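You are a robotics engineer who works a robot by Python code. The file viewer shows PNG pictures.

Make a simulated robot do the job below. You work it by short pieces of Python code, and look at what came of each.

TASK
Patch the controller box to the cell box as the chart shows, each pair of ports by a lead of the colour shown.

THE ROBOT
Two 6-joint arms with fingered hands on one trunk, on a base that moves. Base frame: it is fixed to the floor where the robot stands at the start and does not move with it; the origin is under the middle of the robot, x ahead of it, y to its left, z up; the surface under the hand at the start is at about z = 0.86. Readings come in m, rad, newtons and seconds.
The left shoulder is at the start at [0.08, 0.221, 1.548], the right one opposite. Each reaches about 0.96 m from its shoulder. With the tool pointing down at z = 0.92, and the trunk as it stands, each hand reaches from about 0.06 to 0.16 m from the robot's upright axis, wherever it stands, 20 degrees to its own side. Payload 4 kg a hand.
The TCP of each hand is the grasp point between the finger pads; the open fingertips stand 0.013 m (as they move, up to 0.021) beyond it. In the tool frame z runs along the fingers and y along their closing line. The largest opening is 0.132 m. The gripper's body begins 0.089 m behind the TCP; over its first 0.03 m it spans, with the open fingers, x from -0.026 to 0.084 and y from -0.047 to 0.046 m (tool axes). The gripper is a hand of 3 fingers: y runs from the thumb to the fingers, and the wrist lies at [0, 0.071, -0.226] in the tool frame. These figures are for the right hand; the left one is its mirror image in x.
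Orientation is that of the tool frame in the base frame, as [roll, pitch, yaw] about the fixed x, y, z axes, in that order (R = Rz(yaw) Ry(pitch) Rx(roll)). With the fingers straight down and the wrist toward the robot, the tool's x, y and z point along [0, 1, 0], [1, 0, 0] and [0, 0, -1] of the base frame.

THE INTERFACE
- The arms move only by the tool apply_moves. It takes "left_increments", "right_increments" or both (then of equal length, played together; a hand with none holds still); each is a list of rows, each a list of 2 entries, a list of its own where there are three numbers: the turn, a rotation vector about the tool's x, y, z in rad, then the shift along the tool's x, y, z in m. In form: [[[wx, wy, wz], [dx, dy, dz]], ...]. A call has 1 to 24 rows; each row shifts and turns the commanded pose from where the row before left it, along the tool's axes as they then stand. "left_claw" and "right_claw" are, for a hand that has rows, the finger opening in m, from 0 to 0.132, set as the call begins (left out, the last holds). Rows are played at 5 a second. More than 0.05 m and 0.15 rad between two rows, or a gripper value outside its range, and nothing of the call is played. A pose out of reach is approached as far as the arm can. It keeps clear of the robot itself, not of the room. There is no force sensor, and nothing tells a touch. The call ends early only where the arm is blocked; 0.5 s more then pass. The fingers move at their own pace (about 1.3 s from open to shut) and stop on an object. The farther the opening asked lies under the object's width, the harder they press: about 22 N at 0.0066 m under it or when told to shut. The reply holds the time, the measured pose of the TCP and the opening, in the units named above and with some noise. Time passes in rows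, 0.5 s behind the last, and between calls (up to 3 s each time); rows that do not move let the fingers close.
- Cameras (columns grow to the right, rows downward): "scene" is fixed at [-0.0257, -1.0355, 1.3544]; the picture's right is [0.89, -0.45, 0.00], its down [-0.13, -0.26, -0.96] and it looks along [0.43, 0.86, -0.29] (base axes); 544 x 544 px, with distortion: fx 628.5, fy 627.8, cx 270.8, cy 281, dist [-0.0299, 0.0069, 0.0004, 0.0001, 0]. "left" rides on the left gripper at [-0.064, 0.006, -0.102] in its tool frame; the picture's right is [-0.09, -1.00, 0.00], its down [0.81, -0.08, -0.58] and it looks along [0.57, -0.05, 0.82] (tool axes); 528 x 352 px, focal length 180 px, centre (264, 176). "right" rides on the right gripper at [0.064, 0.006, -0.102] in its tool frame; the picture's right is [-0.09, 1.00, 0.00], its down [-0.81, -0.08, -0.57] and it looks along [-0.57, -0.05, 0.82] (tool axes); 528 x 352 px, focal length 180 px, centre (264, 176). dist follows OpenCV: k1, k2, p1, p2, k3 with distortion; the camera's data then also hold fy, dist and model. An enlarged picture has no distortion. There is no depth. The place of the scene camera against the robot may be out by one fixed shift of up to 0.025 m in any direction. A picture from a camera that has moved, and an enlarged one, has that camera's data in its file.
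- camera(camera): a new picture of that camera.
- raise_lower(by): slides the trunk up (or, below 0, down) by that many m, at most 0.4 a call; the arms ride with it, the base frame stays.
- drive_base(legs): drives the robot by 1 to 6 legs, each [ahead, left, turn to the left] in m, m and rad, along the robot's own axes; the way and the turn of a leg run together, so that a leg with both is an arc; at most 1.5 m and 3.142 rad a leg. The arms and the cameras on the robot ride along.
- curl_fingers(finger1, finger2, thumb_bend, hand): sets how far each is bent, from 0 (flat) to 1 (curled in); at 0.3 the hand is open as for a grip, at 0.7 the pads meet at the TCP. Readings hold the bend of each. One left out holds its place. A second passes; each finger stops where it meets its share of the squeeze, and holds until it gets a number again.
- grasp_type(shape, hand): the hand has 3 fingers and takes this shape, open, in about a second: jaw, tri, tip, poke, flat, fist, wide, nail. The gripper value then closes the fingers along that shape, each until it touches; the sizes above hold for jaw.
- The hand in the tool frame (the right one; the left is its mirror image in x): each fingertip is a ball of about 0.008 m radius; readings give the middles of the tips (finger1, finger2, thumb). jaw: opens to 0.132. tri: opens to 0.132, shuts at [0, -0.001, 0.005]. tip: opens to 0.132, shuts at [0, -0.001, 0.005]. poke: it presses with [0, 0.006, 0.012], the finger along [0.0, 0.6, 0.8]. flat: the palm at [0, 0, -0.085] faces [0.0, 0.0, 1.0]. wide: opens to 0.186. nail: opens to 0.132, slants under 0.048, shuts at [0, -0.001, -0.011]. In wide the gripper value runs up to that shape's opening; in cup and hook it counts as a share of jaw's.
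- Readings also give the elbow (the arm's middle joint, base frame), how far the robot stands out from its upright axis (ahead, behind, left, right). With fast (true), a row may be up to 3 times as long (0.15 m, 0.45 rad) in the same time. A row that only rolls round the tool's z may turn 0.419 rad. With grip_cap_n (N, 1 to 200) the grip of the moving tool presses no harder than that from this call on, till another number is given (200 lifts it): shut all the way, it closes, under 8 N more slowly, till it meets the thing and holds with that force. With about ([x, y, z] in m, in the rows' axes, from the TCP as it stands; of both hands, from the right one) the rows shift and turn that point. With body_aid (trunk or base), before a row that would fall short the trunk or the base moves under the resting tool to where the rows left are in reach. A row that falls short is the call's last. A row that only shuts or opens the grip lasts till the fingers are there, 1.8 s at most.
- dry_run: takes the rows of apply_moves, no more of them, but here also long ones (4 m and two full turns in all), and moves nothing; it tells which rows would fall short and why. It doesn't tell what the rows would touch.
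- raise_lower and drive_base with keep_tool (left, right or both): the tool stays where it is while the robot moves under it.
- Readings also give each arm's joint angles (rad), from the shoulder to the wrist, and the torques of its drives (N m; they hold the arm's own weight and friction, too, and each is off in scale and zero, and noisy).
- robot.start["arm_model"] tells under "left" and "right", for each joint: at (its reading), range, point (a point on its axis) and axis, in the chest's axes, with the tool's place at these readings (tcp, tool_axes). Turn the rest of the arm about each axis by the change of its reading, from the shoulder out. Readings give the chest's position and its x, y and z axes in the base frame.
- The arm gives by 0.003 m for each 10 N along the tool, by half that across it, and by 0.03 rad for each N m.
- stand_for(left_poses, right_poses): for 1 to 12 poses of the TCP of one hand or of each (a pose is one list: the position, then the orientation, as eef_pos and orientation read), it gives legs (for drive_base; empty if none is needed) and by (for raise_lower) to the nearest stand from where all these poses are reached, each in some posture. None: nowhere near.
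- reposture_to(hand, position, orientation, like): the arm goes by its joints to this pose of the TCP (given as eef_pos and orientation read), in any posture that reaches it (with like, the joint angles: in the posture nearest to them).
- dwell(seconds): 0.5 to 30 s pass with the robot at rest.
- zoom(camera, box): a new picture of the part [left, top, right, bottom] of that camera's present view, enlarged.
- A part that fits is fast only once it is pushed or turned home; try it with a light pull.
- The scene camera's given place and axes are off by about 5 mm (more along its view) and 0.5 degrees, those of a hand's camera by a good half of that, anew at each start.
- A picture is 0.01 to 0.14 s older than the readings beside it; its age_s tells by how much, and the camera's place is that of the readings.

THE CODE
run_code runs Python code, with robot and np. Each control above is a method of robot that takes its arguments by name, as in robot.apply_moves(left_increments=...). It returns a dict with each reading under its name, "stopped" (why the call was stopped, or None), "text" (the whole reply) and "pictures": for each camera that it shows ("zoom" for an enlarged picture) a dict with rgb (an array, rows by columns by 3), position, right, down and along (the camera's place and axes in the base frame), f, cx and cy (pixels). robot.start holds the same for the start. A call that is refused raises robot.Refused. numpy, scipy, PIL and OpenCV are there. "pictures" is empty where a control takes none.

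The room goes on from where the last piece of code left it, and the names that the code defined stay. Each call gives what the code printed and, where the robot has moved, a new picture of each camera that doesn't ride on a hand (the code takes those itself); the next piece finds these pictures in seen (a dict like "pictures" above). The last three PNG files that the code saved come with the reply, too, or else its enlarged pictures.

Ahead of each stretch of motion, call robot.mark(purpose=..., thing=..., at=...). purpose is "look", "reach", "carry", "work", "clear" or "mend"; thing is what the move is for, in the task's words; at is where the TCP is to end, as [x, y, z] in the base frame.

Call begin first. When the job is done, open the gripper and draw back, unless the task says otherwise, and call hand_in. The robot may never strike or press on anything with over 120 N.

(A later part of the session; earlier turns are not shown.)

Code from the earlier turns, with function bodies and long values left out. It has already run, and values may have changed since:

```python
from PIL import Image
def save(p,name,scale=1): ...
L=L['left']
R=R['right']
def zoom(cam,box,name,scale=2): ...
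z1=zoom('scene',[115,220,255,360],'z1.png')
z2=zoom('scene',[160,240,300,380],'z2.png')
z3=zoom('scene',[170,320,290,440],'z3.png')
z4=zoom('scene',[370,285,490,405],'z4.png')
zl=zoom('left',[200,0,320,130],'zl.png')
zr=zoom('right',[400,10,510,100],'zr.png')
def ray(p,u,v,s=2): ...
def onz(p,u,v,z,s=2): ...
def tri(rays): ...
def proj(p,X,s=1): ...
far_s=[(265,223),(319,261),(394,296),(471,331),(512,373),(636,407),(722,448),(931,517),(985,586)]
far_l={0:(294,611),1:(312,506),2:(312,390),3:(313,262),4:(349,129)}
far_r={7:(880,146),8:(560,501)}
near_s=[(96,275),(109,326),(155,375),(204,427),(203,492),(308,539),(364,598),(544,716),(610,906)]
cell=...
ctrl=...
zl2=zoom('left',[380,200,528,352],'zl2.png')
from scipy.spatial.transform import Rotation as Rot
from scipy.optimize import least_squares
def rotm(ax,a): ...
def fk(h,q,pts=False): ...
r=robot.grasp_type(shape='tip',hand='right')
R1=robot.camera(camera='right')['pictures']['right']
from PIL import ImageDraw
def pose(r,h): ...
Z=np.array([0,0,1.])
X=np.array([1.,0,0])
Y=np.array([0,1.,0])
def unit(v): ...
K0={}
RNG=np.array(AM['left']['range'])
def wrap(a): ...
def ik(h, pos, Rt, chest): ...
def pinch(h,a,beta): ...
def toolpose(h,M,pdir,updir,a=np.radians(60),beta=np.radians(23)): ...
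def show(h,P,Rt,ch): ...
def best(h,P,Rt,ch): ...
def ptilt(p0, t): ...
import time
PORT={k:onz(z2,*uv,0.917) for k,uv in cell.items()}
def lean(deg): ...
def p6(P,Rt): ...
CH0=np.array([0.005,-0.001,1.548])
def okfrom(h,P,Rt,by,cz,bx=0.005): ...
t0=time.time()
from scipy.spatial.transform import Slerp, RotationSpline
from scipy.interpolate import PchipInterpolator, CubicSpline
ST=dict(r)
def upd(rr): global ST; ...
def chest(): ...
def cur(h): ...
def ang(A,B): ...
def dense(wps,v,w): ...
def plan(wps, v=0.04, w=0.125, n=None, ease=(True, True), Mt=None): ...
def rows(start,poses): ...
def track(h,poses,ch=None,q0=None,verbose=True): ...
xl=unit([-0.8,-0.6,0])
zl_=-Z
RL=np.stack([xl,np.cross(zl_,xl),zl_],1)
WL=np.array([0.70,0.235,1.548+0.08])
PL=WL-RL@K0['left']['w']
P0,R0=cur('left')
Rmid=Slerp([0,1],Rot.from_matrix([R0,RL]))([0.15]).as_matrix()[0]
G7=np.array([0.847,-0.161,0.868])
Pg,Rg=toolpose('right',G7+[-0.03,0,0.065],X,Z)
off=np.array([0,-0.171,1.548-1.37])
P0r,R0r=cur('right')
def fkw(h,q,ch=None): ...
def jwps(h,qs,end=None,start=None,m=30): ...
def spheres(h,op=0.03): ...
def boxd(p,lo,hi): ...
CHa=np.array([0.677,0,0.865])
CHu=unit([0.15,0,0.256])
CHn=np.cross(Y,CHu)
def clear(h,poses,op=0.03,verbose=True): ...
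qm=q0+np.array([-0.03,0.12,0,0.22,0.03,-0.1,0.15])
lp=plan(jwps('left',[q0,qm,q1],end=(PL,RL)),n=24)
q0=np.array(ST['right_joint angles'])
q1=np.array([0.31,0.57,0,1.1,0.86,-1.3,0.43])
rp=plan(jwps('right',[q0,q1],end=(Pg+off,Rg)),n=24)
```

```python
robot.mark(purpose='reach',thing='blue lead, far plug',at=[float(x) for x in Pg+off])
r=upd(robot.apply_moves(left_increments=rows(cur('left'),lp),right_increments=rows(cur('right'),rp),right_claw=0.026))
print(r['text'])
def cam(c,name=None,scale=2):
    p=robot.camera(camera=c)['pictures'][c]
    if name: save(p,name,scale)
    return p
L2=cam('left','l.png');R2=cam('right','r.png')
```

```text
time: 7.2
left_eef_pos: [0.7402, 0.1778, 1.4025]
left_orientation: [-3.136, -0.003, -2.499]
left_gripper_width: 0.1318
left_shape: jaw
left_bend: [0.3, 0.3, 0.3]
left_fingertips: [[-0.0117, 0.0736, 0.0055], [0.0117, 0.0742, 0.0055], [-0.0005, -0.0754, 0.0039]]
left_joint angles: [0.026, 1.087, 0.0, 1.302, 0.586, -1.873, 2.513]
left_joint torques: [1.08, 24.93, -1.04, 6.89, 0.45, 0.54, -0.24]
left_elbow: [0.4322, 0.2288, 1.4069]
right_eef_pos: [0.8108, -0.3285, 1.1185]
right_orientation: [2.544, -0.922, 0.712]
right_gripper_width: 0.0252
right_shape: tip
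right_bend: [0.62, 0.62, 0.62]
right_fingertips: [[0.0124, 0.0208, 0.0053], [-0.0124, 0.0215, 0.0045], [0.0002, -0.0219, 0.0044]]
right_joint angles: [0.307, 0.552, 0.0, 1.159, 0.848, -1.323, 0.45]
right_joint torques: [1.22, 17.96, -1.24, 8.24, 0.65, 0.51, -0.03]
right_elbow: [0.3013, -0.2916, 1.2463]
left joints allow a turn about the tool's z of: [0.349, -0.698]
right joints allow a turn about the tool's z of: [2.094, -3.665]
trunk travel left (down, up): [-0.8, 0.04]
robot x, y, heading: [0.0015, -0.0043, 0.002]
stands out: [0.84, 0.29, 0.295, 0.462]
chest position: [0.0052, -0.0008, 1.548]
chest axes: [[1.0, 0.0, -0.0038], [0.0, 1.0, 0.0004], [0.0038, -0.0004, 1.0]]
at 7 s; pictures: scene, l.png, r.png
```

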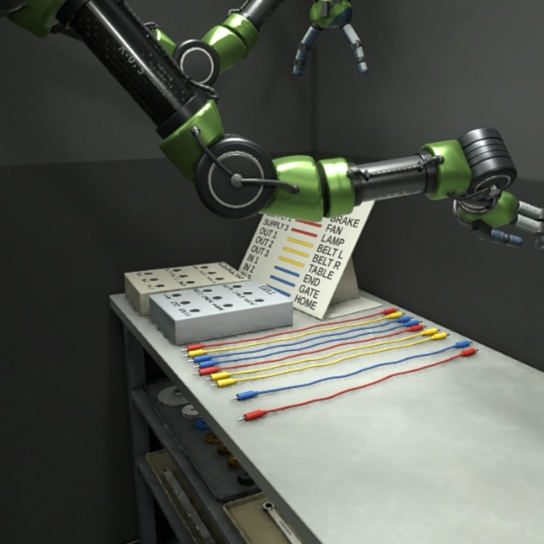

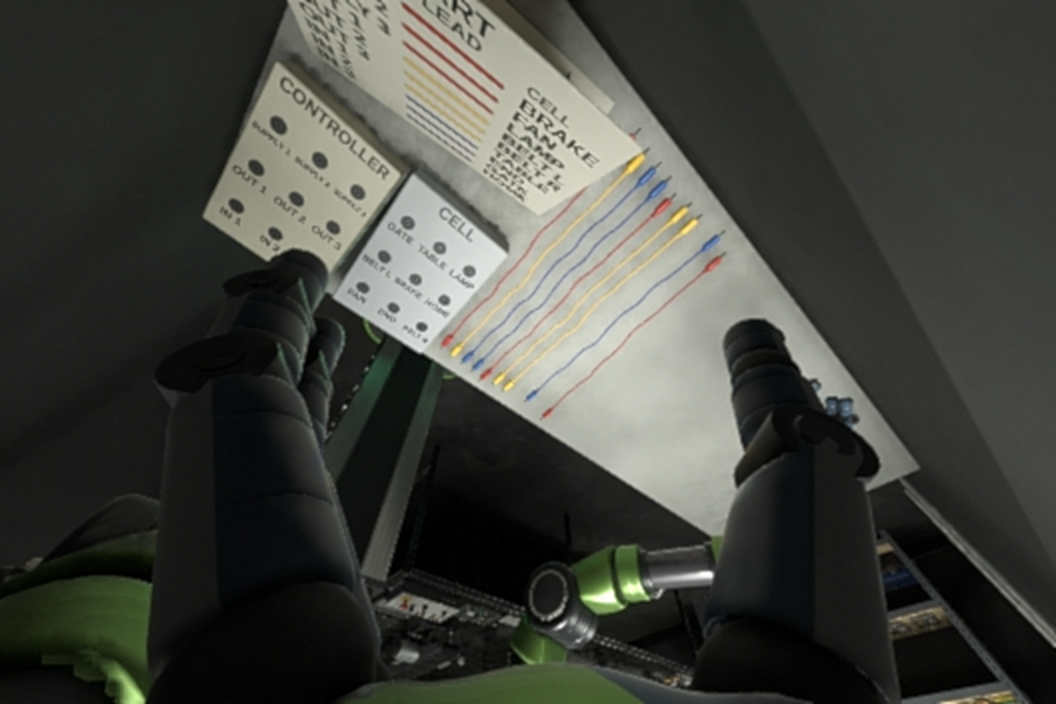

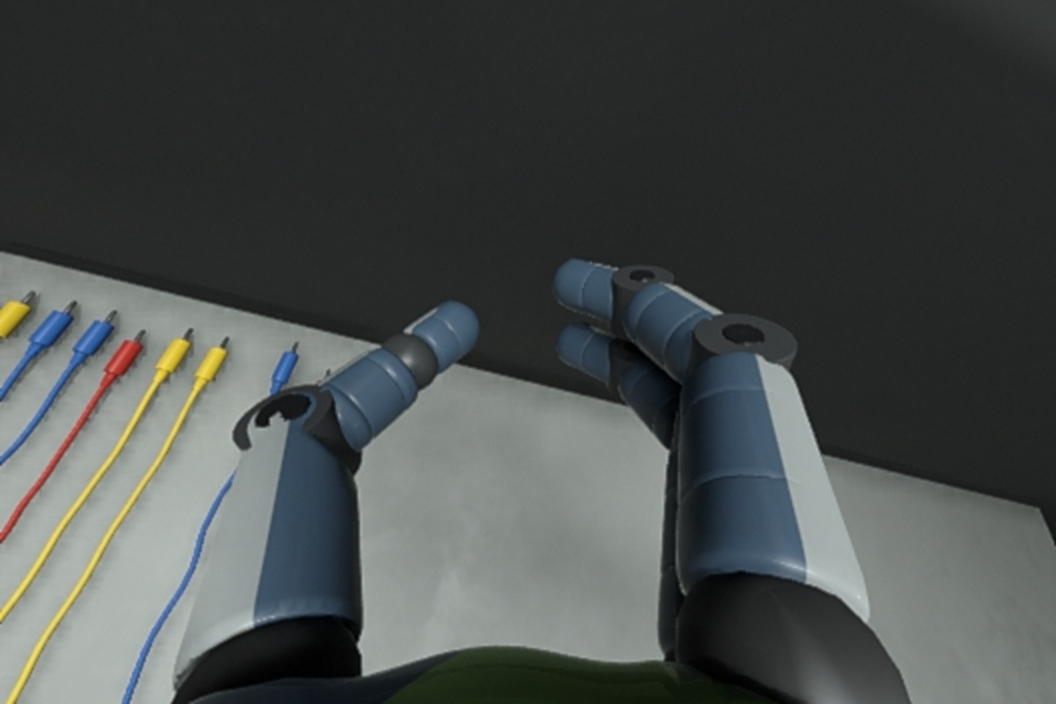

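```python
zc=zoom('scene',[240,190,380,330],'z1.png')
zL2=zoom('left',[90,20,270,185],'z2.png')
t0=time.time()
for k in('IN 1','IN 2','IN 3','OUT 1','SUPPLY 1'):
    for az in(-150,-120,-90):
        P_,R_=toolpose('right',PORT[k]+[0,0,0.03],-Z,lean(az))
        print(k,az,[ (cz,int(okfrom('right',P_,R_,0.17,cz))) for cz in(1.55,1.48,1.41)])
```

```text
IN 1 -150 [(1.55, 0), (1.48, 0), (1.41, 0)]
IN 1 -120 [(1.55, 0), (1.48, 1), (1.41, 1)]
IN 1 -90 [(1.55, 0), (1.48, 1), (1.41, 1)]
IN 2 -150 [(1.55, 0), (1.48, 0), (1.41, 1)]
IN 2 -120 [(1.55, 0), (1.48, 1), (1.41, 1)]
IN 2 -90 [(1.55, 1), (1.48, 1), (1.41, 1)]
IN 3 -150 [(1.55, 0), (1.48, 1), (1.41, 1)]
IN 3 -120 [(1.55, 1), (1.48, 1), (1.41, 1)]
IN 3 -90 [(1.55, 1), (1.48, 1), (1.41, 1)]
OUT 1 -150 [(1.55, 0), (1.48, 0), (1.41, 0)]
OUT 1 -120 [(1.55, 0), (1.48, 0), (1.41, 1)]
OUT 1 -90 [(1.55, 0), (1.48, 0), (1.41, 1)]
SUPPLY 1 -150 [(1.55, 0), (1.48, 0), (1.41, 0)]
SUPPLY 1 -120 [(1.55, 0), (1.48, 0), (1.41, 0)]
SUPPLY 1 -90 [(1.55, 0), (1.48, 0), (1.41, 0)]
at 7 s; pictures: scene, z1.png, z2.png
```

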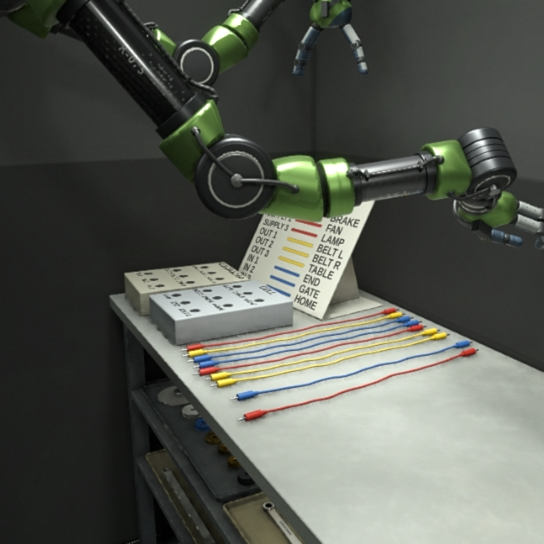

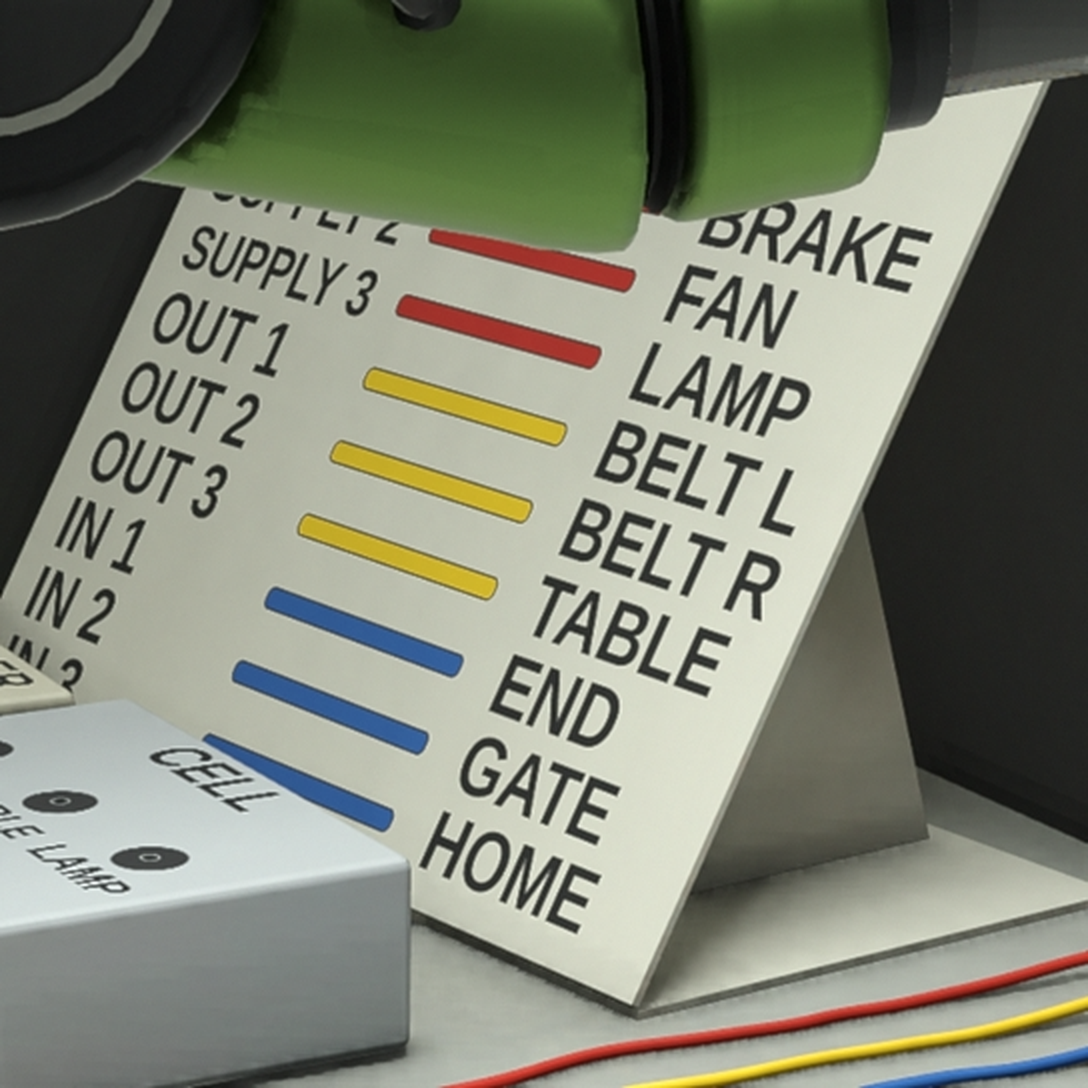

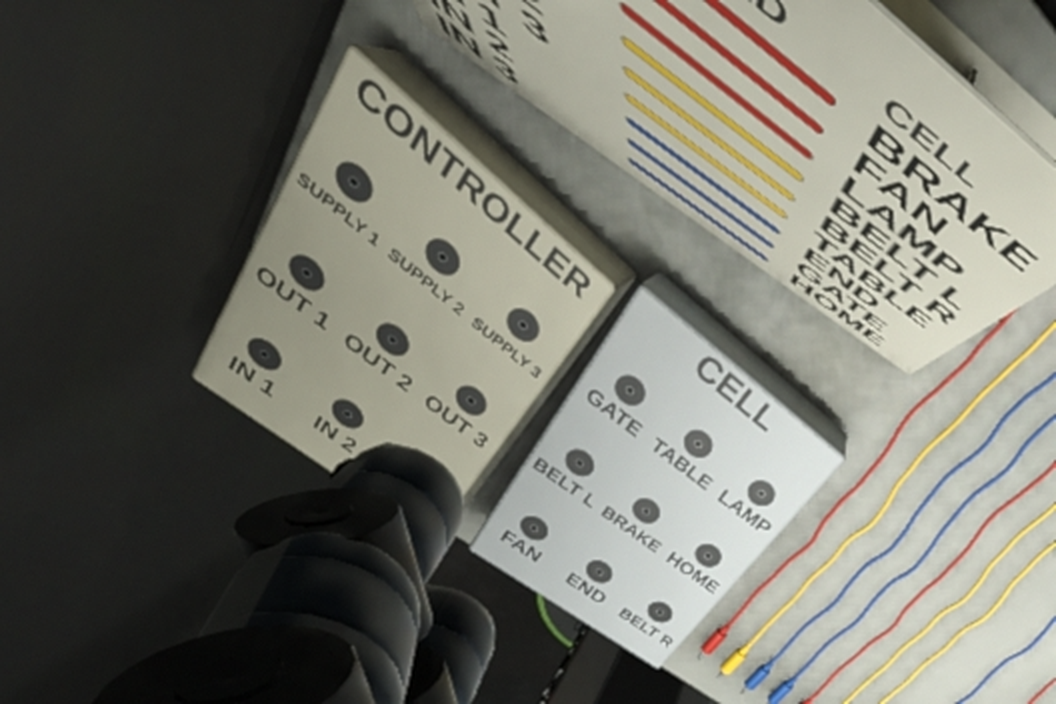

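```python
def pick(h,P_,R_,ch,qn):
    s=ik(h,P_,R_,ch);best_=None
    for q,m,D in s:
        if m>-0.05:
            c=np.abs(q-qn).sum()
            if best_ is None or c<best_[0]: best_=(c,q)
    return None if best_ is None else best_[1]
def probe(P_,R_,by,cz):
    ch=chest();off=np.array(ch[:3])-np.array([0.005,by,cz])
    q=pick('right',P_+off,R_,ch,np.array(ST['right_joint angles']))
    if q is None: return 'no ik'
    ps=plan(jwps('right',[ST['right_joint angles'],q],end=(P_+off,R_)),n=24)
    t=robot.dry_run(right_increments=rows(cur('right'),ps))['text']
    return str(np.round(q,2))+' '+t.split('\n')[0][:230]
for k,az,cz in[('SUPPLY 1',-90,1.5),('SUPPLY 1',-120,1.5),('SUPPLY 1',-120,1.42),('IN 1',-120,1.55),('IN 1',-120,1.48),('IN 3',-135,1.55),('FAN',-120,1.38)]:
    print(k,az,cz,probe(*toolpose('right',PORT[k]+[0,0,0.03],-Z,lean(az)),0.17,cz))
for y,cz in[(0.067,1.53),(0.067,1.54),(0.0,1.54),(-0.163,1.52)]:
    print(y,cz,probe(*toolpose('right',(0.36,y,0.868),-X,Z),0.17,cz))
```

```text
SUPPLY 1 -90 1.5 [-0.75  0.46  0.    1.07  0.06 -0.52 -2.63] every row is in reach
SUPPLY 1 -120 1.5 [-0.9   0.44  0.    1.1  -0.78 -0.8  -1.59] every row is in reach
SUPPLY 1 -120 1.42 [-0.9   0.43  0.    1.34 -0.65 -0.98 -1.79] every row is in reach
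IN 1 -120 1.55 [-1.17  0.25  0.    1.24 -0.94 -0.97 -1.31] every row is in reach
IN 1 -120 1.48 [-1.17  0.23  0.    1.47 -0.84 -1.1  -1.5 ] every row is in reach
IN 3 -135 1.55 [-1.15  0.    0.    1.54 -0.97 -1.2  -1.21] every row is in reach
FAN -120 1.38 [-0.88 -0.18  0.    2.23 -0.55 -1.2  -1.99] every row is in reach
0.067 1.53 [-0.37  0.58  0.    0.38 -0.38 -1.81 -1.88] every row is in reach
0.067 1.54 no ik
0.0 1.54 [-0.24  0.48  0.    0.53 -0.48 -1.81 -2.  ] every row is in reach
-0.163 1.52 [ 0.11  0.36  0.    0.8  -0.72 -1.76 -2.35] every row is in reach
at 7 s; pictures: scene
```

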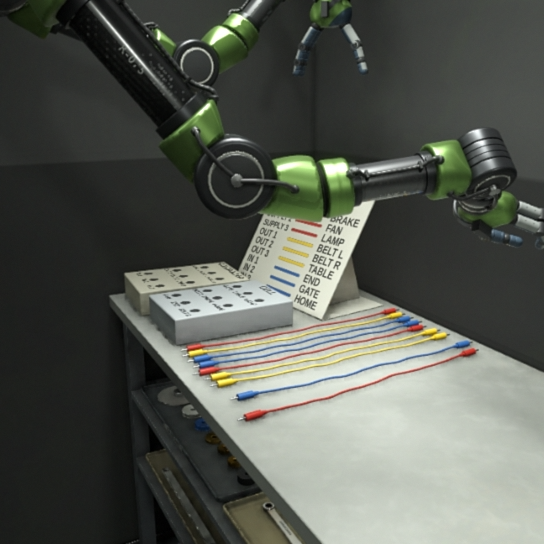

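```python
robot.mark(purpose='reach',thing='blue lead, far plug',at=[float(x) for x in Pg])
r=upd(robot.drive_base(legs=[[0,0.17,0]]));print(r['stopped'],r['robot x, y, heading'],r['chest position'],r['right_eef_pos'],r['left_eef_pos'])
L3=cam('left')
zL3=robot.zoom(camera='left',box=[120,60,320,230])['pictures']['zoom']
r=upd(robot.raise_lower(by=-0.178));print(r['text'])
L4=cam('left','l.png');R4=cam('right','r.png')
zs=zoom('scene',[390,270,490,370],'z.png')
```

```text
None [-0.0016, 0.1683, 0.001] [0.006, 0.1644, 1.5467] [0.8119, -0.1651, 1.1181] [0.7398, 0.3441, 1.4029]
time: 11.8
left_eef_pos: [0.7387, 0.3484, 1.225]
left_orientation: [-3.139, -0.004, -2.498]
left_gripper_width: 0.1318
left_shape: jaw
left_bend: [0.3, 0.3, 0.3]
left_fingertips: [[-0.0117, 0.0736, 0.0055], [0.0117, 0.0742, 0.0055], [-0.0005, -0.0754, 0.0039]]
left_joint angles: [0.026, 1.091, 0.0, 1.293, 0.585, -1.874, 2.513]
left_joint torques: [1.07, 24.91, -1.37, 6.48, 0.47, 0.58, -0.15]
left_elbow: [0.4318, 0.397, 1.2316]
right_eef_pos: [0.812, -0.1604, 0.943]
right_orientation: [2.545, -0.921, 0.709]
right_gripper_width: 0.0252
right_shape: tip
right_bend: [0.62, 0.62, 0.62]
right_fingertips: [[0.0124, 0.0208, 0.0053], [-0.0124, 0.0215, 0.0045], [0.0002, -0.0219, 0.0044]]
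right_joint angles: [0.309, 0.553, 0.0, 1.159, 0.848, -1.325, 0.452]
right_joint torques: [0.95, 17.87, -1.32, 7.71, 0.69, 0.63, -0.11]
right_elbow: [0.2972, -0.1209, 1.0712]
trunk travel left (down, up): [-0.622, 0.218]
robot x, y, heading: [-0.001, 0.1717, 0.005]
stands out: [0.839, 0.29, 0.294, 0.462]
chest position: [0.0044, 0.1691, 1.3702]
chest axes: [[1.0, 0.0012, -0.0036], [-0.0012, 1.0, 0.0004], [0.0036, -0.0004, 1.0]]
at 12 s; pictures: scene, l.png, r.png, z.png
```

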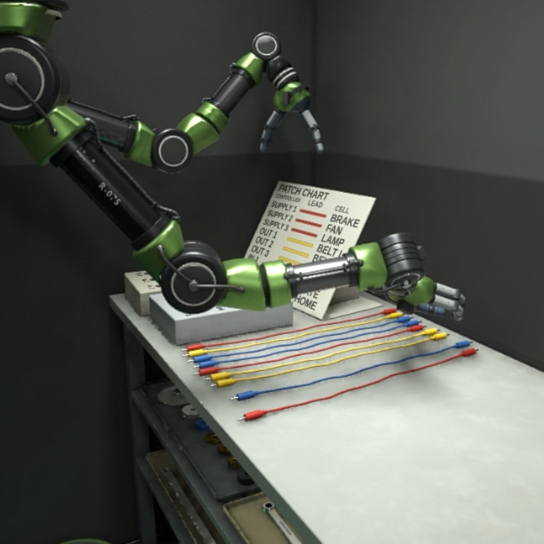

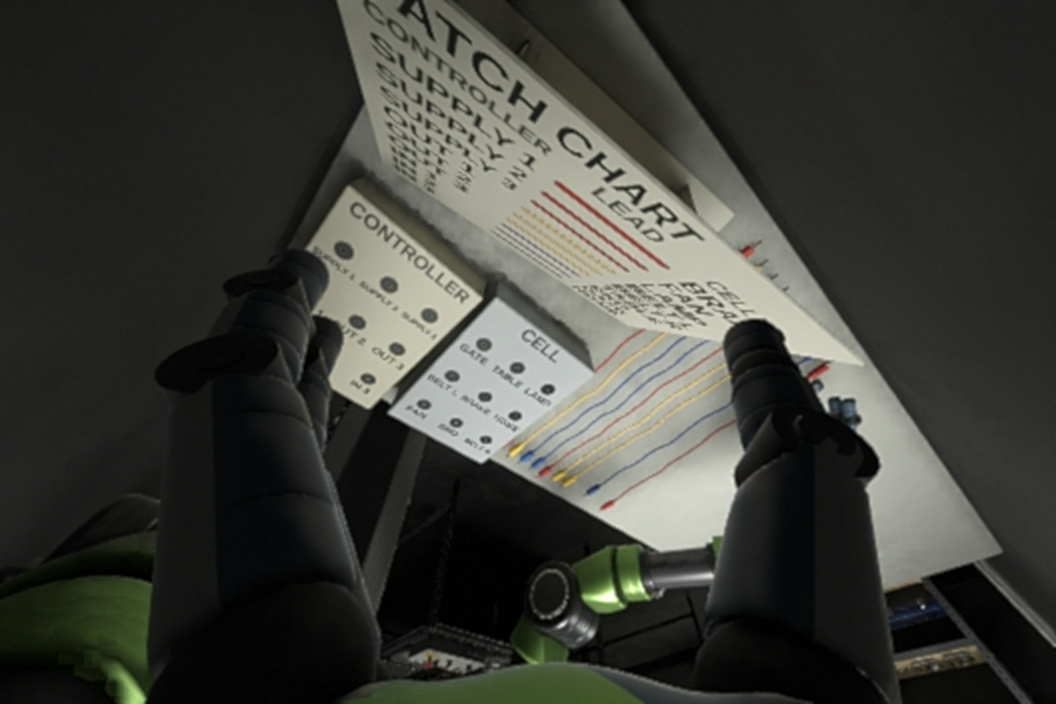

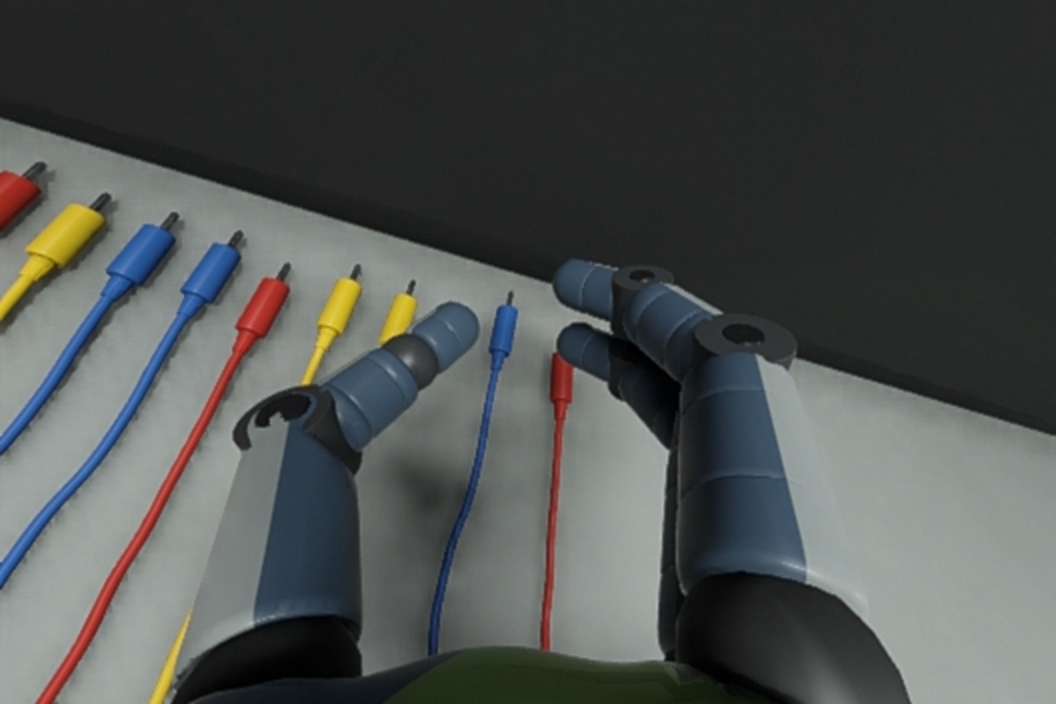

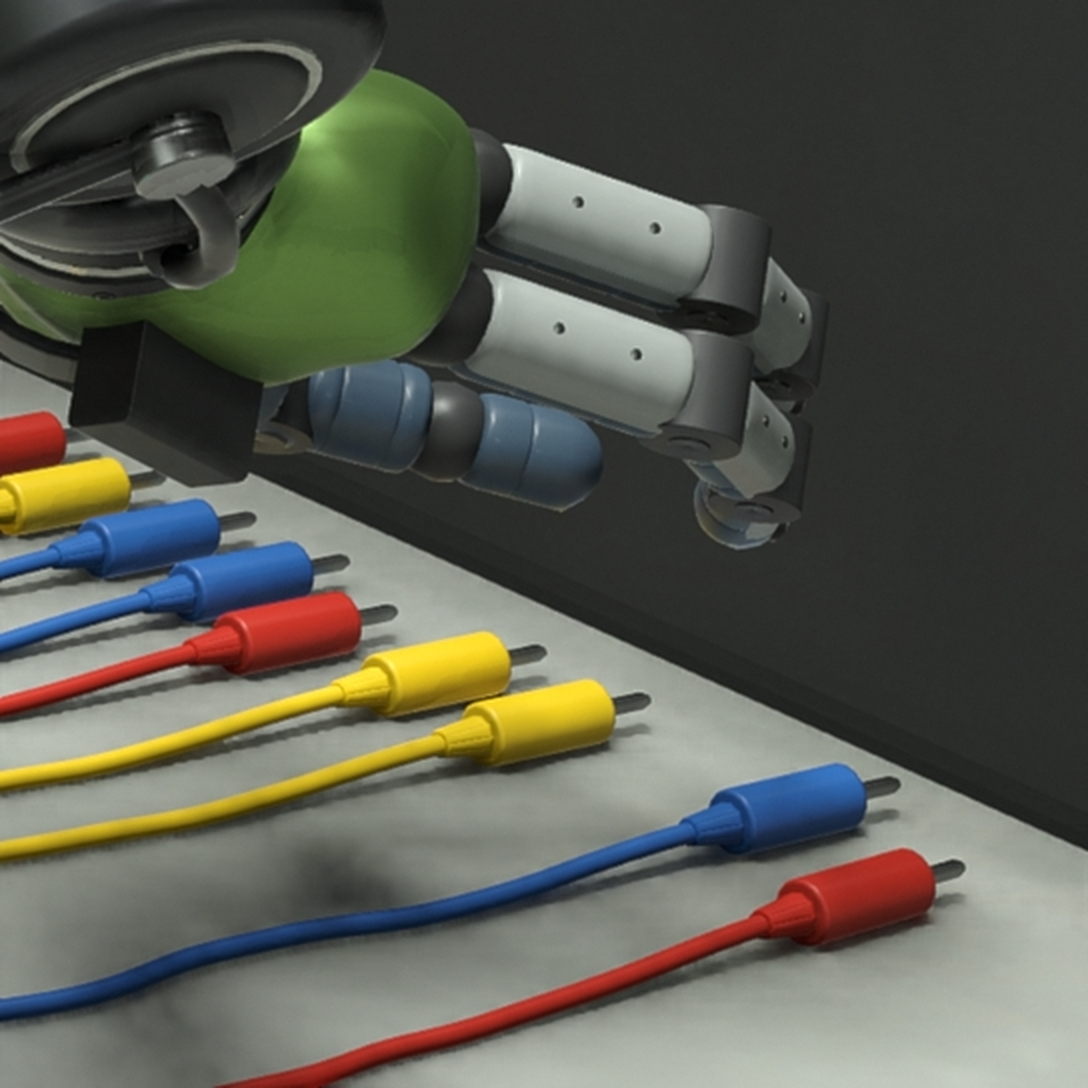

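```python
def totool(p,h='right',st=None):
    P_,R_=pose(st or ST,h);q=dict(p)
    q['position']=R_.T@(np.array(p['position'])-P_)
    for k in('right','down','along'): q[k]=R_.T@np.array(p[k])
    return q
def onx(p,u,v,x,s=2):
    o,d=ray(p,u,v,s);return o+d*(x-o[0])/d[0]
T4=totool(R4);print({k:v for k,v in T4.items() if k!='rgb'})
for nm,uv,x in[('th tip',(452,328),0),('th dj',(412,362),0),('th mj',(305,440),0),('f1 tip',(580,287),.012),('f1 dj',(643,276),.021),('f1 mj',(742,335),.023),('f2 tip',(580,346),-.012)]:
    print(nm,onx(T4,*uv,x))
for t in ST['right_fingertips']: print(proj(T4,np.array(t),2))
zr4=zoom('right',[200,120,332,208],'z.png')
```

```text
{'position': array([ 0.0637,  0.0045, -0.1004]), 'right': array([-0.0907,  0.9959,  0.0012]), 'down': array([-0.816 , -0.0737, -0.5734]), 'along': array([-0.571 , -0.053 ,  0.8193]), 'f': 180.3, 'cx': 264.0, 'cy': 176.0, 'age_s': 0.013}
th tip [ 0.     -0.0288  0.0097]
th dj [ 0.     -0.0381 -0.0095]
th mj [ 0.     -0.057  -0.0397]
f1 tip [0.012  0.0167 0.0091]
f1 dj [ 0.021   0.0324 -0.0063]
f1 mj [ 0.023   0.0421 -0.0415]
f2 tip [-0.012   0.0165  0.0099]
[594.3314 289.8603]
[595.6995 354.3528]
[468.8969 333.914 ]
at 12 s; pictures: z.png
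```

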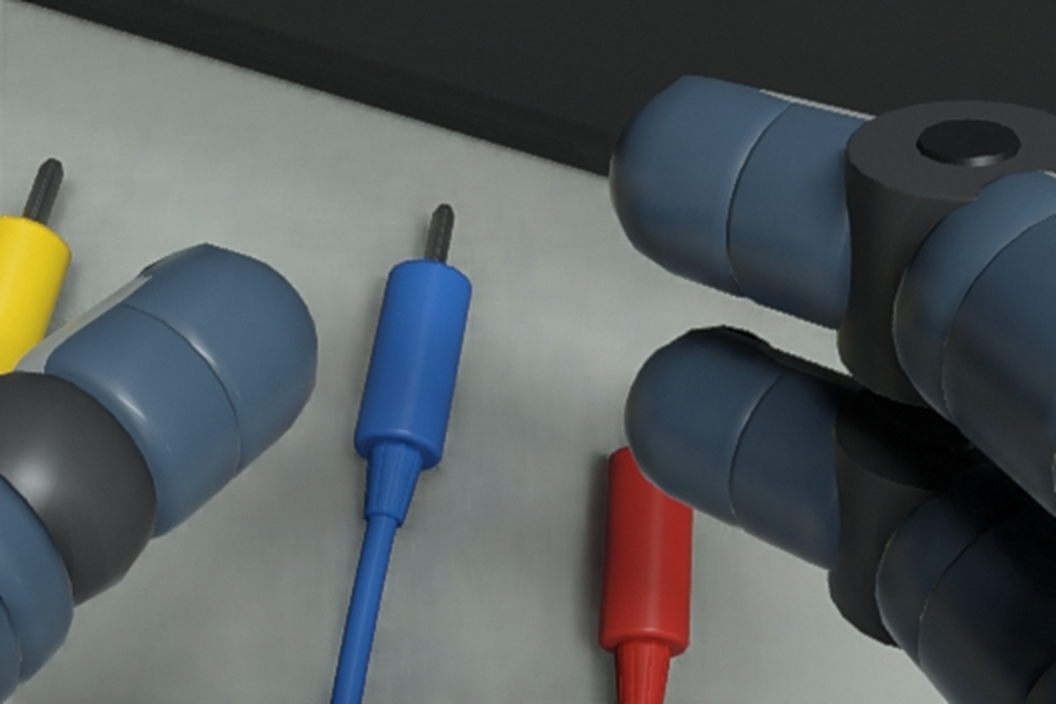

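```python
import cv2
def zm(c,box): return robot.zoom(camera=c,box=[float(b) for b in box])['pictures']['zoom']
def grid(p,name,scale=2,step=50,pts=None,crop=None):
    im=Image.fromarray(p['rgb']);im=im.resize((int(im.width*scale),int(im.height*scale)),Image.LANCZOS)
    d=ImageDraw.Draw(im)
    if pts is not None:
        for q in np.atleast_2d(pts): d.ellipse([q[0]-2,q[1]-2,q[0]+2,q[1]+2],fill=(0,255,0))
    im.save(name)
ps=[zm('right',[200,120,332,208]) for i in range(6)]
print(np.array([p['position'] for p in ps]));print(np.array([p['along'] for p in ps]))
zr5=zm('right',[0,65,132,153]);zr6=zm('right',[100,110,232,198])
save(zr5,'z1.png',2);save(zr6,'z2.png',2)
Image.fromarray(R2['rgb'][130:218,0:176]).resize((1056,528),Image.LANCZOS).save('z3.png')
```

```text
[[ 0.7552 -0.1397  1.0455]
 [ 0.7552 -0.1397  1.0455]
 [ 0.7552 -0.1397  1.0455]
 [ 0.7552 -0.1397  1.0455]
 [ 0.7552 -0.1397  1.0455]
 [ 0.7552 -0.1397  1.0455]]
[[ 0.4365 -0.1742 -0.8827]
 [ 0.4365 -0.1742 -0.8827]
 [ 0.4365 -0.1742 -0.8827]
 [ 0.4365 -0.1742 -0.8827]
 [ 0.4365 -0.1742 -0.8827]
 [ 0.4365 -0.1742 -0.8827]]
at 12 s; pictures: z1.png, z2.png, z3.png
```

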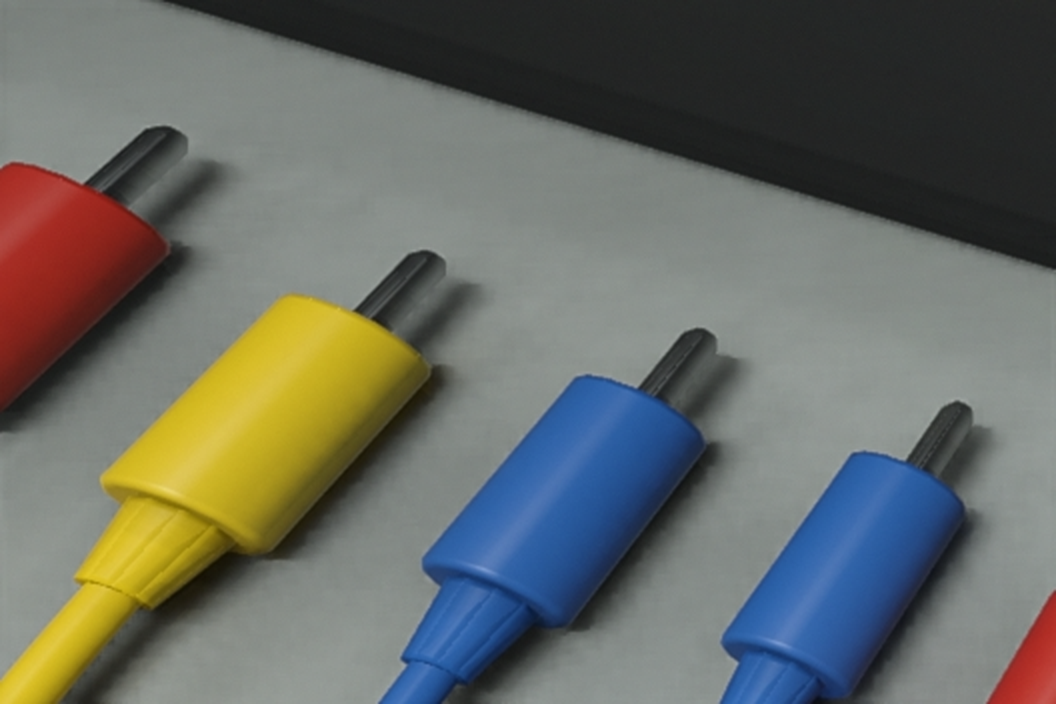

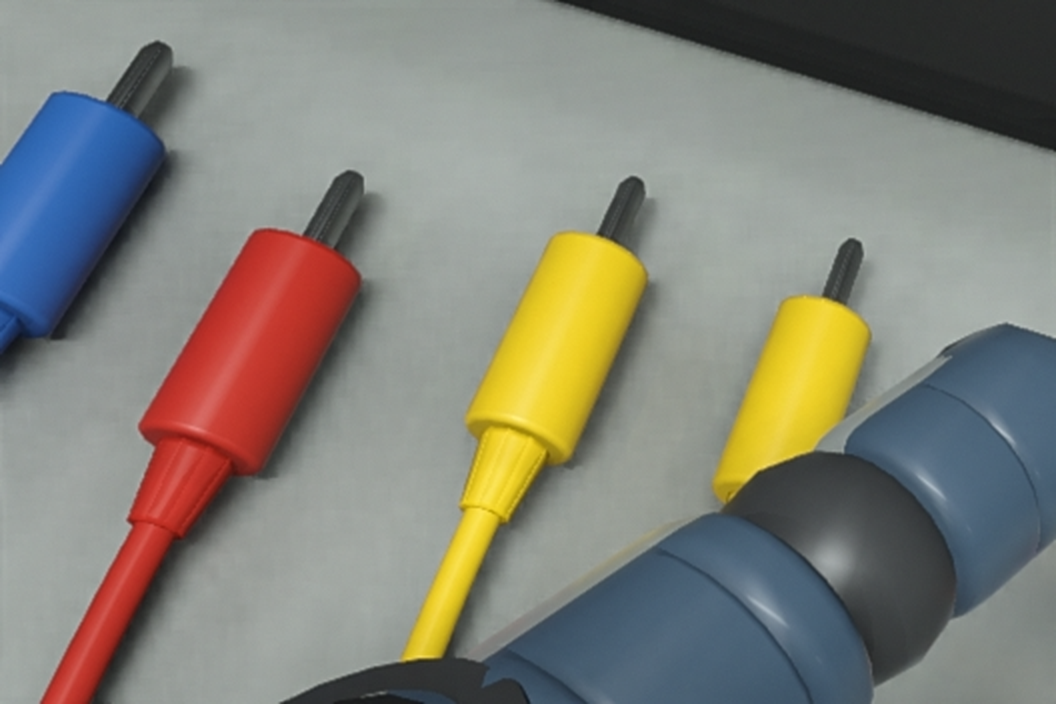

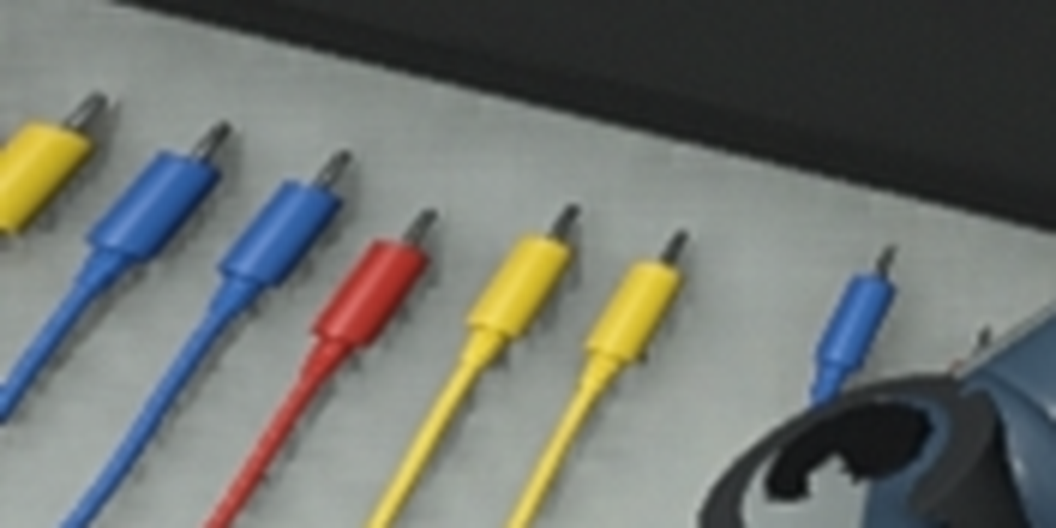

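```python
from scipy import ndimage as ndi
zL4=zm('left',[140,105,310,235])
def discs(p,guess,rad=0.0105):
    g=cv2.GaussianBlur(p['rgb'].astype(np.float32).mean(2),(0,0),0.6);out={}
    for k,Xw in guess.items():
        th=np.linspace(0,2*np.pi,40);ring=proj(p,Xw+rad*np.stack([np.cos(th),np.sin(th),0*th],1));c=proj(p,Xw)
        if (Xw-p['position'])@p['along']<0.02: continue
        w=np.abs(ring-c).max();W=int(w*2.4)+2;u0,v0=int(c[0])-W,int(c[1])-W
        a0,b0=max(u0,0),max(v0,0);sub=g[b0:max(v0+2*W,0),a0:max(u0+2*W,0)]
        if sub.size<50: continue
        hi=np.percentile(sub,70);lo=np.percentile(sub,4)
        up=cv2.resize(sub,None,fx=4,fy=4,interpolation=cv2.INTER_CUBIC)
        m=ndi.binary_fill_holes(up<(hi+lo)/2);lab,n=ndi.label(m);A=cv2.contourArea(ring.astype(np.float32))*16;b=None
        for i in range(1,n+1):
            mm=lab==i;ar=mm.sum()
            if not 0.6*A<ar<1.6*A: continue
            cs=cv2.findContours(mm.astype(np.uint8),cv2.RETR_EXTERNAL,cv2.CHAIN_APPROX_NONE)[0][0]
            e=cv2.fitEllipse(cs);ea=np.pi*e[1][0]*e[1][1]/4
            if abs(cv2.contourArea(cs)/ea-1)>0.015 or mm[0].any() or mm[-1].any() or mm[:,0].any() or mm[:,-1].any(): continue
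            uv=(np.array(e[0])+.5)/4-.5+[a0,b0];dd=np.linalg.norm(uv-c)
            if b is None or dd<b[0]: b=(dd,uv,ar/A)
        if b is not None:
            e0=np.array(cv2.fitEllipse(ring.astype(np.float32))[0])
            out[k]=b[1]-(e0-c)
    return out
OBS=[]  # (camname, poseid, picture, key, uv(1x), sigma px)
def add(cn,pid,p,d,s=1,sig=0.7):
    pp={k:v for k,v in p.items() if k!='rgb'}
    for k,uv in d.items(): OBS.append((cn,pid,pp,k,(np.array(uv,float)+.5)/s-.5,sig))
zs1=z1 if False else None
sA=zm('scene',[115,220,255,360])
for cn,pid,p in[('left','a',zL2),('left','b',zL3),('left','c',zL4),('left','0',zl2)]:
    d=discs(p,{k:v+[-0.004,-0.004,0.002] for k,v in PORT.items()});print(cn,pid,len(d),list(d));add(cn,pid,p,d,1,0.4)
add('scene','s',z2,cell,2,0.6);add('scene','s',z1,ctrl,2,0.6)
add('scene','s',z4,{('F',i):uv for i,uv in enumerate(far_s)},2,1)
add('scene','s',z3,{('N',i):uv for i,uv in enumerate(near_s)},2,1)
add('scene','s',zs,{('F',i):uv for i,uv in {1:(164,478),2:(257,519),3:(350,561),4:(398,610),5:(547,651),6:(651,699),7:(901,784),8:(966,867)}.items()},2,1)
add('left','0',zl,{('F',i):uv for i,uv in far_l.items()},2,1)
add('right','0',zr,{('F',i):uv for i,uv in far_r.items()},2,1.5)
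add('right','0',R,{('N',8):(52,301)},2,0.8)
add('right','c',zr5,{('F',i):uv for i,uv in {0:(178,131),1:(436,254),2:(708,331),3:(963,403)}.items()},2,2)
add('right','c',zr6,{('F',i):uv for i,uv in {3:(162,43),4:(354,172),5:(635,178),6:(853,240)}.items()},2,1.5)
add('right','c',zr4,{('F',i):uv for i,uv in {5:(54,159),7:(444,206)}.items()},2,1.5)
add('right','a',R2,{('F',i):(u,v+780) for i,(u,v) in {1:(103,94),2:(229,122),3:(349,150),4:(434,209),5:(576,203),6:(685,230),7:(893,246),8:(987,328)}.items()},6,0.4)
GRID={'FAN':(0,-1,1),'END':(0,-1,0),'BELT R':(0,-1,-1),'BELT L':(0,0,1),'BRAKE':(0,0,0),'HOME':(0,0,-1),'GATE':(0,1,1),'TABLE':(0,1,0),'LAMP':(0,1,-1),
'IN 1':(1,-1,1),'IN 2':(1,-1,0),'IN 3':(1,-1,-1),'OUT 1':(1,0,1),'OUT 2':(1,0,0),'OUT 3':(1,0,-1),'SUPPLY 1':(1,1,1),'SUPPLY 2':(1,1,0),'SUPPLY 3':(1,1,-1)}
def corr(p,c6):
    Rc=np.stack([p['right'],p['down'],p['along']],1);q=dict(p)
    q['position']=np.array(p['position'])+Rc@c6[:3];Rn=Rc@Rot.from_rotvec(c6[3:]).as_matrix()
    q['right'],q['down'],q['along']=Rn.T;return q
PAR={'left':np.zeros(6),'right':np.zeros(6),'scene':np.zeros(6),'box':np.array([0.466,0.206,0,0.456,0.406,-0.05,0.919,0.075,0.06]),'zp':np.array([0.869])}
for i in range(9): PAR[('F',i)]=onz(z4,*far_s[i],0.868)[:2];PAR[('N',i)]=onz(z3,*near_s[i],0.868)[:2]
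def point(k,A):
    if k in GRID:
        b,i,j=GRID[k];B=A['box'];c=B[3*b:3*b+3]
        return np.array([c[0],c[1],B[6]])+rotm(Z,c[2])@np.array([i*B[7],j*B[8],0])
    return np.r_[A[k],A['zp']]
EXTRA=[]
def BA(verbose=True):
    for o in OBS:
        if o[0]!='scene': PAR.setdefault(('n',o[0],o[1]),np.zeros(6))
    keys=list(PAR);sz=np.cumsum([0]+[len(PAR[k]) for k in keys])
    def un(x): return {k:x[sz[i]:sz[i+1]] for i,k in enumerate(keys)}
    def f(x):
        A=un(x);res=[];cache={}
        for cn,pid,p,k,uv,sig in OBS:
            if id(p) not in cache: cache[id(p)]=corr(p,A[cn]+A.get(('n',cn,pid),0))
            res.append((proj(cache[id(p)],point(k,A))-uv)/sig)
        for e in EXTRA: res.append(e(A))
        for k in keys:
            if k in('left','right'): res.append(A[k]/np.r_[[.003]*3,[.005]*3])
            elif k=='scene': res.append(A[k]/np.r_[[.012]*3,[.009]*3])
            elif k[0]=='n': res.append(A[k]/(np.r_[[.002]*3,[.003]*3] if k[2] in('0','a','b') else np.r_[[.0004]*3,[.0015]*3]))
        return np.concatenate(res)
    s=least_squares(f,np.concatenate([PAR[k] for k in keys]),loss='soft_l1',x_scale=1e-3);PAR.update(un(s.x))
    sd=un(np.sqrt(np.diag(np.linalg.pinv(s.jac.T@s.jac))))
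    if verbose:
        print('rms',np.sqrt(np.mean(s.fun**2)),np.abs(s.fun).max())
        for k in('left','right','scene','box','zp'): print(k,PAR[k],sd[k])
    return s
s=BA()
for k in PAR:
    if k[0]=='n': print(k,PAR[k])
```

```text
left a 17 ['FAN', 'END', 'BELT R', 'BELT L', 'BRAKE', 'HOME', 'GATE', 'TABLE', 'LAMP', 'IN 1', 'IN 2', 'OUT 1', 'OUT 2', 'OUT 3', 'SUPPLY 1', 'SUPPLY 2', 'SUPPLY 3']
left b 17 ['FAN', 'END', 'BELT L', 'BRAKE', 'HOME', 'GATE', 'TABLE', 'LAMP', 'IN 1', 'IN 2', 'IN 3', 'OUT 1', 'OUT 2', 'OUT 3', 'SUPPLY 1', 'SUPPLY 2', 'SUPPLY 3']
left c 15 ['FAN', 'END', 'BELT R', 'BELT L', 'BRAKE', 'HOME', 'GATE', 'TABLE', 'LAMP', 'IN 3', 'OUT 2', 'OUT 3', 'SUPPLY 1', 'SUPPLY 2', 'SUPPLY 3']
left 0 1 ['LAMP']
rms 4.33494279513947 72.30361090071096
left [-0.0031  0.0008  0.0015 -0.0007  0.0023  0.0025] [0.0018 0.0018 0.002  0.0024 0.003  0.0027]
right [ 0.0037  0.0009 -0.0002  0.     -0.0009  0.0014] [0.0019 0.0014 0.0023 0.0044 0.0033 0.0029]
scene [ 0.0056  0.0112  0.0052  0.0074 -0.0005  0.0036] [0.0045 0.0028 0.0061 0.001  0.0029 0.0014]
box [ 0.4679  0.1939  0.0001  0.4603  0.3969 -0.0552  0.9214  0.0739  0.0599] [0.0017 0.0016 0.0031 0.0019 0.0018 0.0031 0.0024 0.0003 0.0002]
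zp [0.8669] [0.0024]
('n', 'left', 'a') [ 0.0003  0.0007  0.0004 -0.001   0.0013 -0.0004]
('n', 'left', 'b') [-0.0005 -0.0002  0.0007  0.0003 -0.0008  0.0003]
('n', 'left', 'c') [-0.     -0.     -0.      0.0003  0.      0.0002]
('n', 'left', '0') [-0.0005  0.0012 -0.0001 -0.0008  0.0002  0.0001]
('n', 'right', '0') [ 0.0001  0.0003  0.0005 -0.0001 -0.0001  0.0007]
('n', 'right', 'c') [ 0.     -0.     -0.      0.     -0.      0.0002]
('n', 'right', 'a') [ 0.0001  0.0002 -0.0002  0.     -0.0002 -0.001 ]
at 12 s; pictures: 199_zoom.png, 200_zoom.png
```

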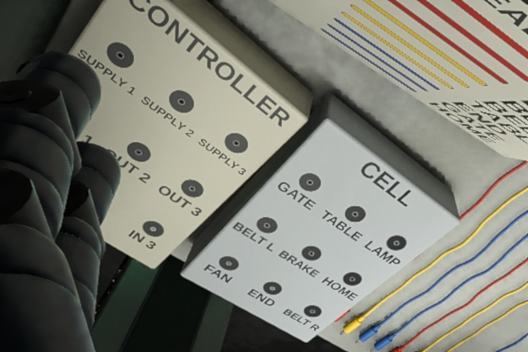

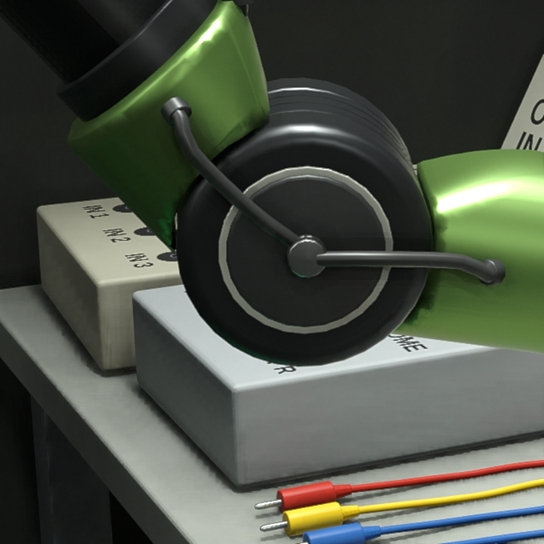

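```python
def resid(show=3):
    bad=[]
    for n,(cn,pid,p,k,uv,sig) in enumerate(OBS):
        e=(proj(corr(p,PAR[cn]+PAR.get(('n',cn,pid),0)),point(k,PAR))-uv)
        if np.abs(e/sig).max()>show: print(n,cn,pid,k,e);bad.append((n,np.abs(e/sig).max()))
    return bad
bad=resid()
OBS=[o for n,o in enumerate(OBS) if n not in[b for b,e in bad if e>8]]
CAMN={'right':(np.array([0.064,0.006,-0.102]),),'left':(np.array([-0.064,0.006,-0.102]),)}
# nominal mount axes from the first (still) picture
for h,p in(('right',R),('left',L)):
    t=totool(p,h,robot.start);print(h,t['position'],t['right'],t['down'],t['along'])
def mount(h):
    s=1 if h=='right' else -1
    al=unit([-s*0.5712,-0.0532,0.8191]);rt=np.array([-0.0927,s*0.9957,0]);rt=unit(rt-al*(rt@al))
    return np.array([s*0.064,0.006,-0.102]),np.stack([rt,np.cross(al,rt),al],1)
print(mount('right'),mount('left'))
def tcp_of(p,h='right'):
    c,Rc=mount(h);Rw=Rot.from_matrix(np.stack([p['right'],p['down'],p['along']],1)@Rc.T).as_matrix()
    return np.array(p['position'])-Rw@c,Rw
print(tcp_of(zr4)[0],ST['right_eef_pos'],ang(tcp_of(zr4)[1],cur('right')[1]))
print(tcp_of(R)[0],robot.start['right_eef_pos'],ang(tcp_of(R)[1],pose(robot.start,'right')[1]))
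```

```text
110 right c ('F', 5) [-108.4554  -29.6342]
right [ 0.0636  0.0065 -0.1008] [-0.0924  0.9957  0.0011] [-0.8151 -0.0751 -0.5744] [-0.5718 -0.054   0.8186]
left [-0.0637  0.0045 -0.1003] [-0.0932 -0.9956 -0.0021] [ 0.8149 -0.075  -0.5747] [ 0.572  -0.0553  0.8185]
(array([ 0.064,  0.006, -0.102]), array([[-0.0927, -0.8156, -0.5712],
       [ 0.9957, -0.0759, -0.0532],
       [ 0.    , -0.5737,  0.8191]])) (array([-0.064,  0.006, -0.102]), array([[-0.0927,  0.8156,  0.5712],
       [-0.9957, -0.0759, -0.0532],
       [-0.    , -0.5737,  0.8191]]))
[ 0.813  -0.1591  0.9415] [0.812, -0.1604, 0.943] 0.0023211790122001858
[ 0.6465 -0.2196  0.9843] [0.6462, -0.2191, 0.9854] 0.001418520373845885
at 12 s; pictures: none, as the robot has not moved
```

```python
st1={'right_eef_pos':[0.6462,-0.219,0.9854],'right_orientation':[-3.139,-0.001,1.571]}
st2={'right_eef_pos':[0.8108,-0.3285,1.1185],'right_orientation':[2.544,-0.922,0.712],'left_eef_pos':[0.7402,0.1778,1.4025],'left_orientation':[-3.136,-0.003,-2.499]}
for h,p,st in[('right',R,robot.start),('right',R1,st1),('right',R2,st2),('right',R4,ST),('left',L,robot.start),('left',L2,st2),('left',L4,ST)]:
    t=totool(p,h,st);print(h,p['position'],t['position'],t['right'],t['along'])
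```

```text
right [ 0.6527 -0.1556  1.0863] [ 0.0636  0.0065 -0.1008] [-0.0924  0.9957  0.0011] [-0.5718 -0.054   0.8186]
right [ 0.6529 -0.1555  1.0863] [ 0.0636  0.0065 -0.1009] [-0.0925  0.9957  0.0006] [-0.5716 -0.0536  0.8188]
right [ 0.7561 -0.3099  1.2221] [ 0.0649  0.0072 -0.0991] [-0.0925  0.9956 -0.0021] [-0.5734 -0.0517  0.8177]
right [ 0.7552 -0.1397  1.0455] [ 0.0637  0.0045 -0.1004] [-0.0907  0.9959  0.0012] [-0.571  -0.053   0.8193]
left [0.6642 0.0092 1.1157] [-0.0637  0.0045 -0.1003] [-0.0932 -0.9956 -0.0021] [ 0.572  -0.0553  0.8185]
left [0.7873 0.2232 1.5038] [-0.0646  0.0076 -0.1015] [-0.0916 -0.9958  0.0008] [ 0.5685 -0.0516  0.8211]
left [0.7867 0.3917 1.3261] [-0.064   0.0056 -0.1014] [-0.091  -0.9958  0.0018] [ 0.571  -0.0507  0.8193]
at 12 s; pictures: none, as the robot has not moved
```

```python
def intool(p,h='right'):
    c,Rc=mount(h);q=dict(p);q['position']=c;q['right'],q['down'],q['along']=Rc.T;return q
def ballres(p,c,pts,rad,s=2):
    out=[]
    for u,v in pts:
        o,d=ray(p,u,v,s);out.append(np.linalg.norm(np.cross(c-o,d))-rad)
    return np.array(out)
tips=np.array([[0.012,0.0211,0.005],[-0.012,0.0211,0.005],[0,-0.0219,0.0042]])
def edgepts(p,c,a0,a1,r0,r1,s=2,n=12):
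    g=cv2.GaussianBlur(p['rgb'].astype(np.float32),(0,0),0.7);out=[]
    for a in np.radians(np.linspace(a0,a1,n)):
        rs=np.arange(r0,r1,0.5);uv=(np.array(c)+np.outer(rs,[np.cos(a),np.sin(a)])+.5)/s-.5
        v=np.stack([ndi.map_coordinates(g[...,k],[uv[:,1],uv[:,0]],order=1) for k in range(3)],1)
        gr=np.linalg.norm(v[4:]-v[:-4],axis=1);i=gr.argmax()+2
        out.append(np.array(c)+rs[i]*np.array([np.cos(a),np.sin(a)]))
    return np.array(out)
E=[edgepts(zr4,(712,185),95,200,80,125),edgepts(zr4,(715,415),110,215,70,110),edgepts(zr4,(222,342),-30,50,80,115)]
tz=intool(zr4)
for t,e in zip(tips,E):
    s_=least_squares(lambda x:ballres(tz,x,e,0.008)*1e3,t);print(t,s_.x,np.abs(s_.fun).max())
    s_=least_squares(lambda x:ballres(tz,np.array([x[0],x[1],t[2]]),e,x[2])*1e3,[t[0],t[1],0.008]);print('   ',s_.x)
grid(zr4,'z.png',pts=np.vstack(E))
```

```text
[0.012  0.0211 0.005 ] [0.0151 0.0173 0.0025] 0.5711659069685447
    [0.0138 0.0173 0.0079]
[-0.012   0.0211  0.005 ] [-0.0079  0.0173  0.0034] 0.23566772099604083
    [-0.009   0.0174  0.0081]
[ 0.     -0.0219  0.0042] [ 0.0118 -0.0212 -0.0122] 0.1059157441825366
    [ 0.0023 -0.0261  0.0094]
at 12 s; pictures: z.png
```

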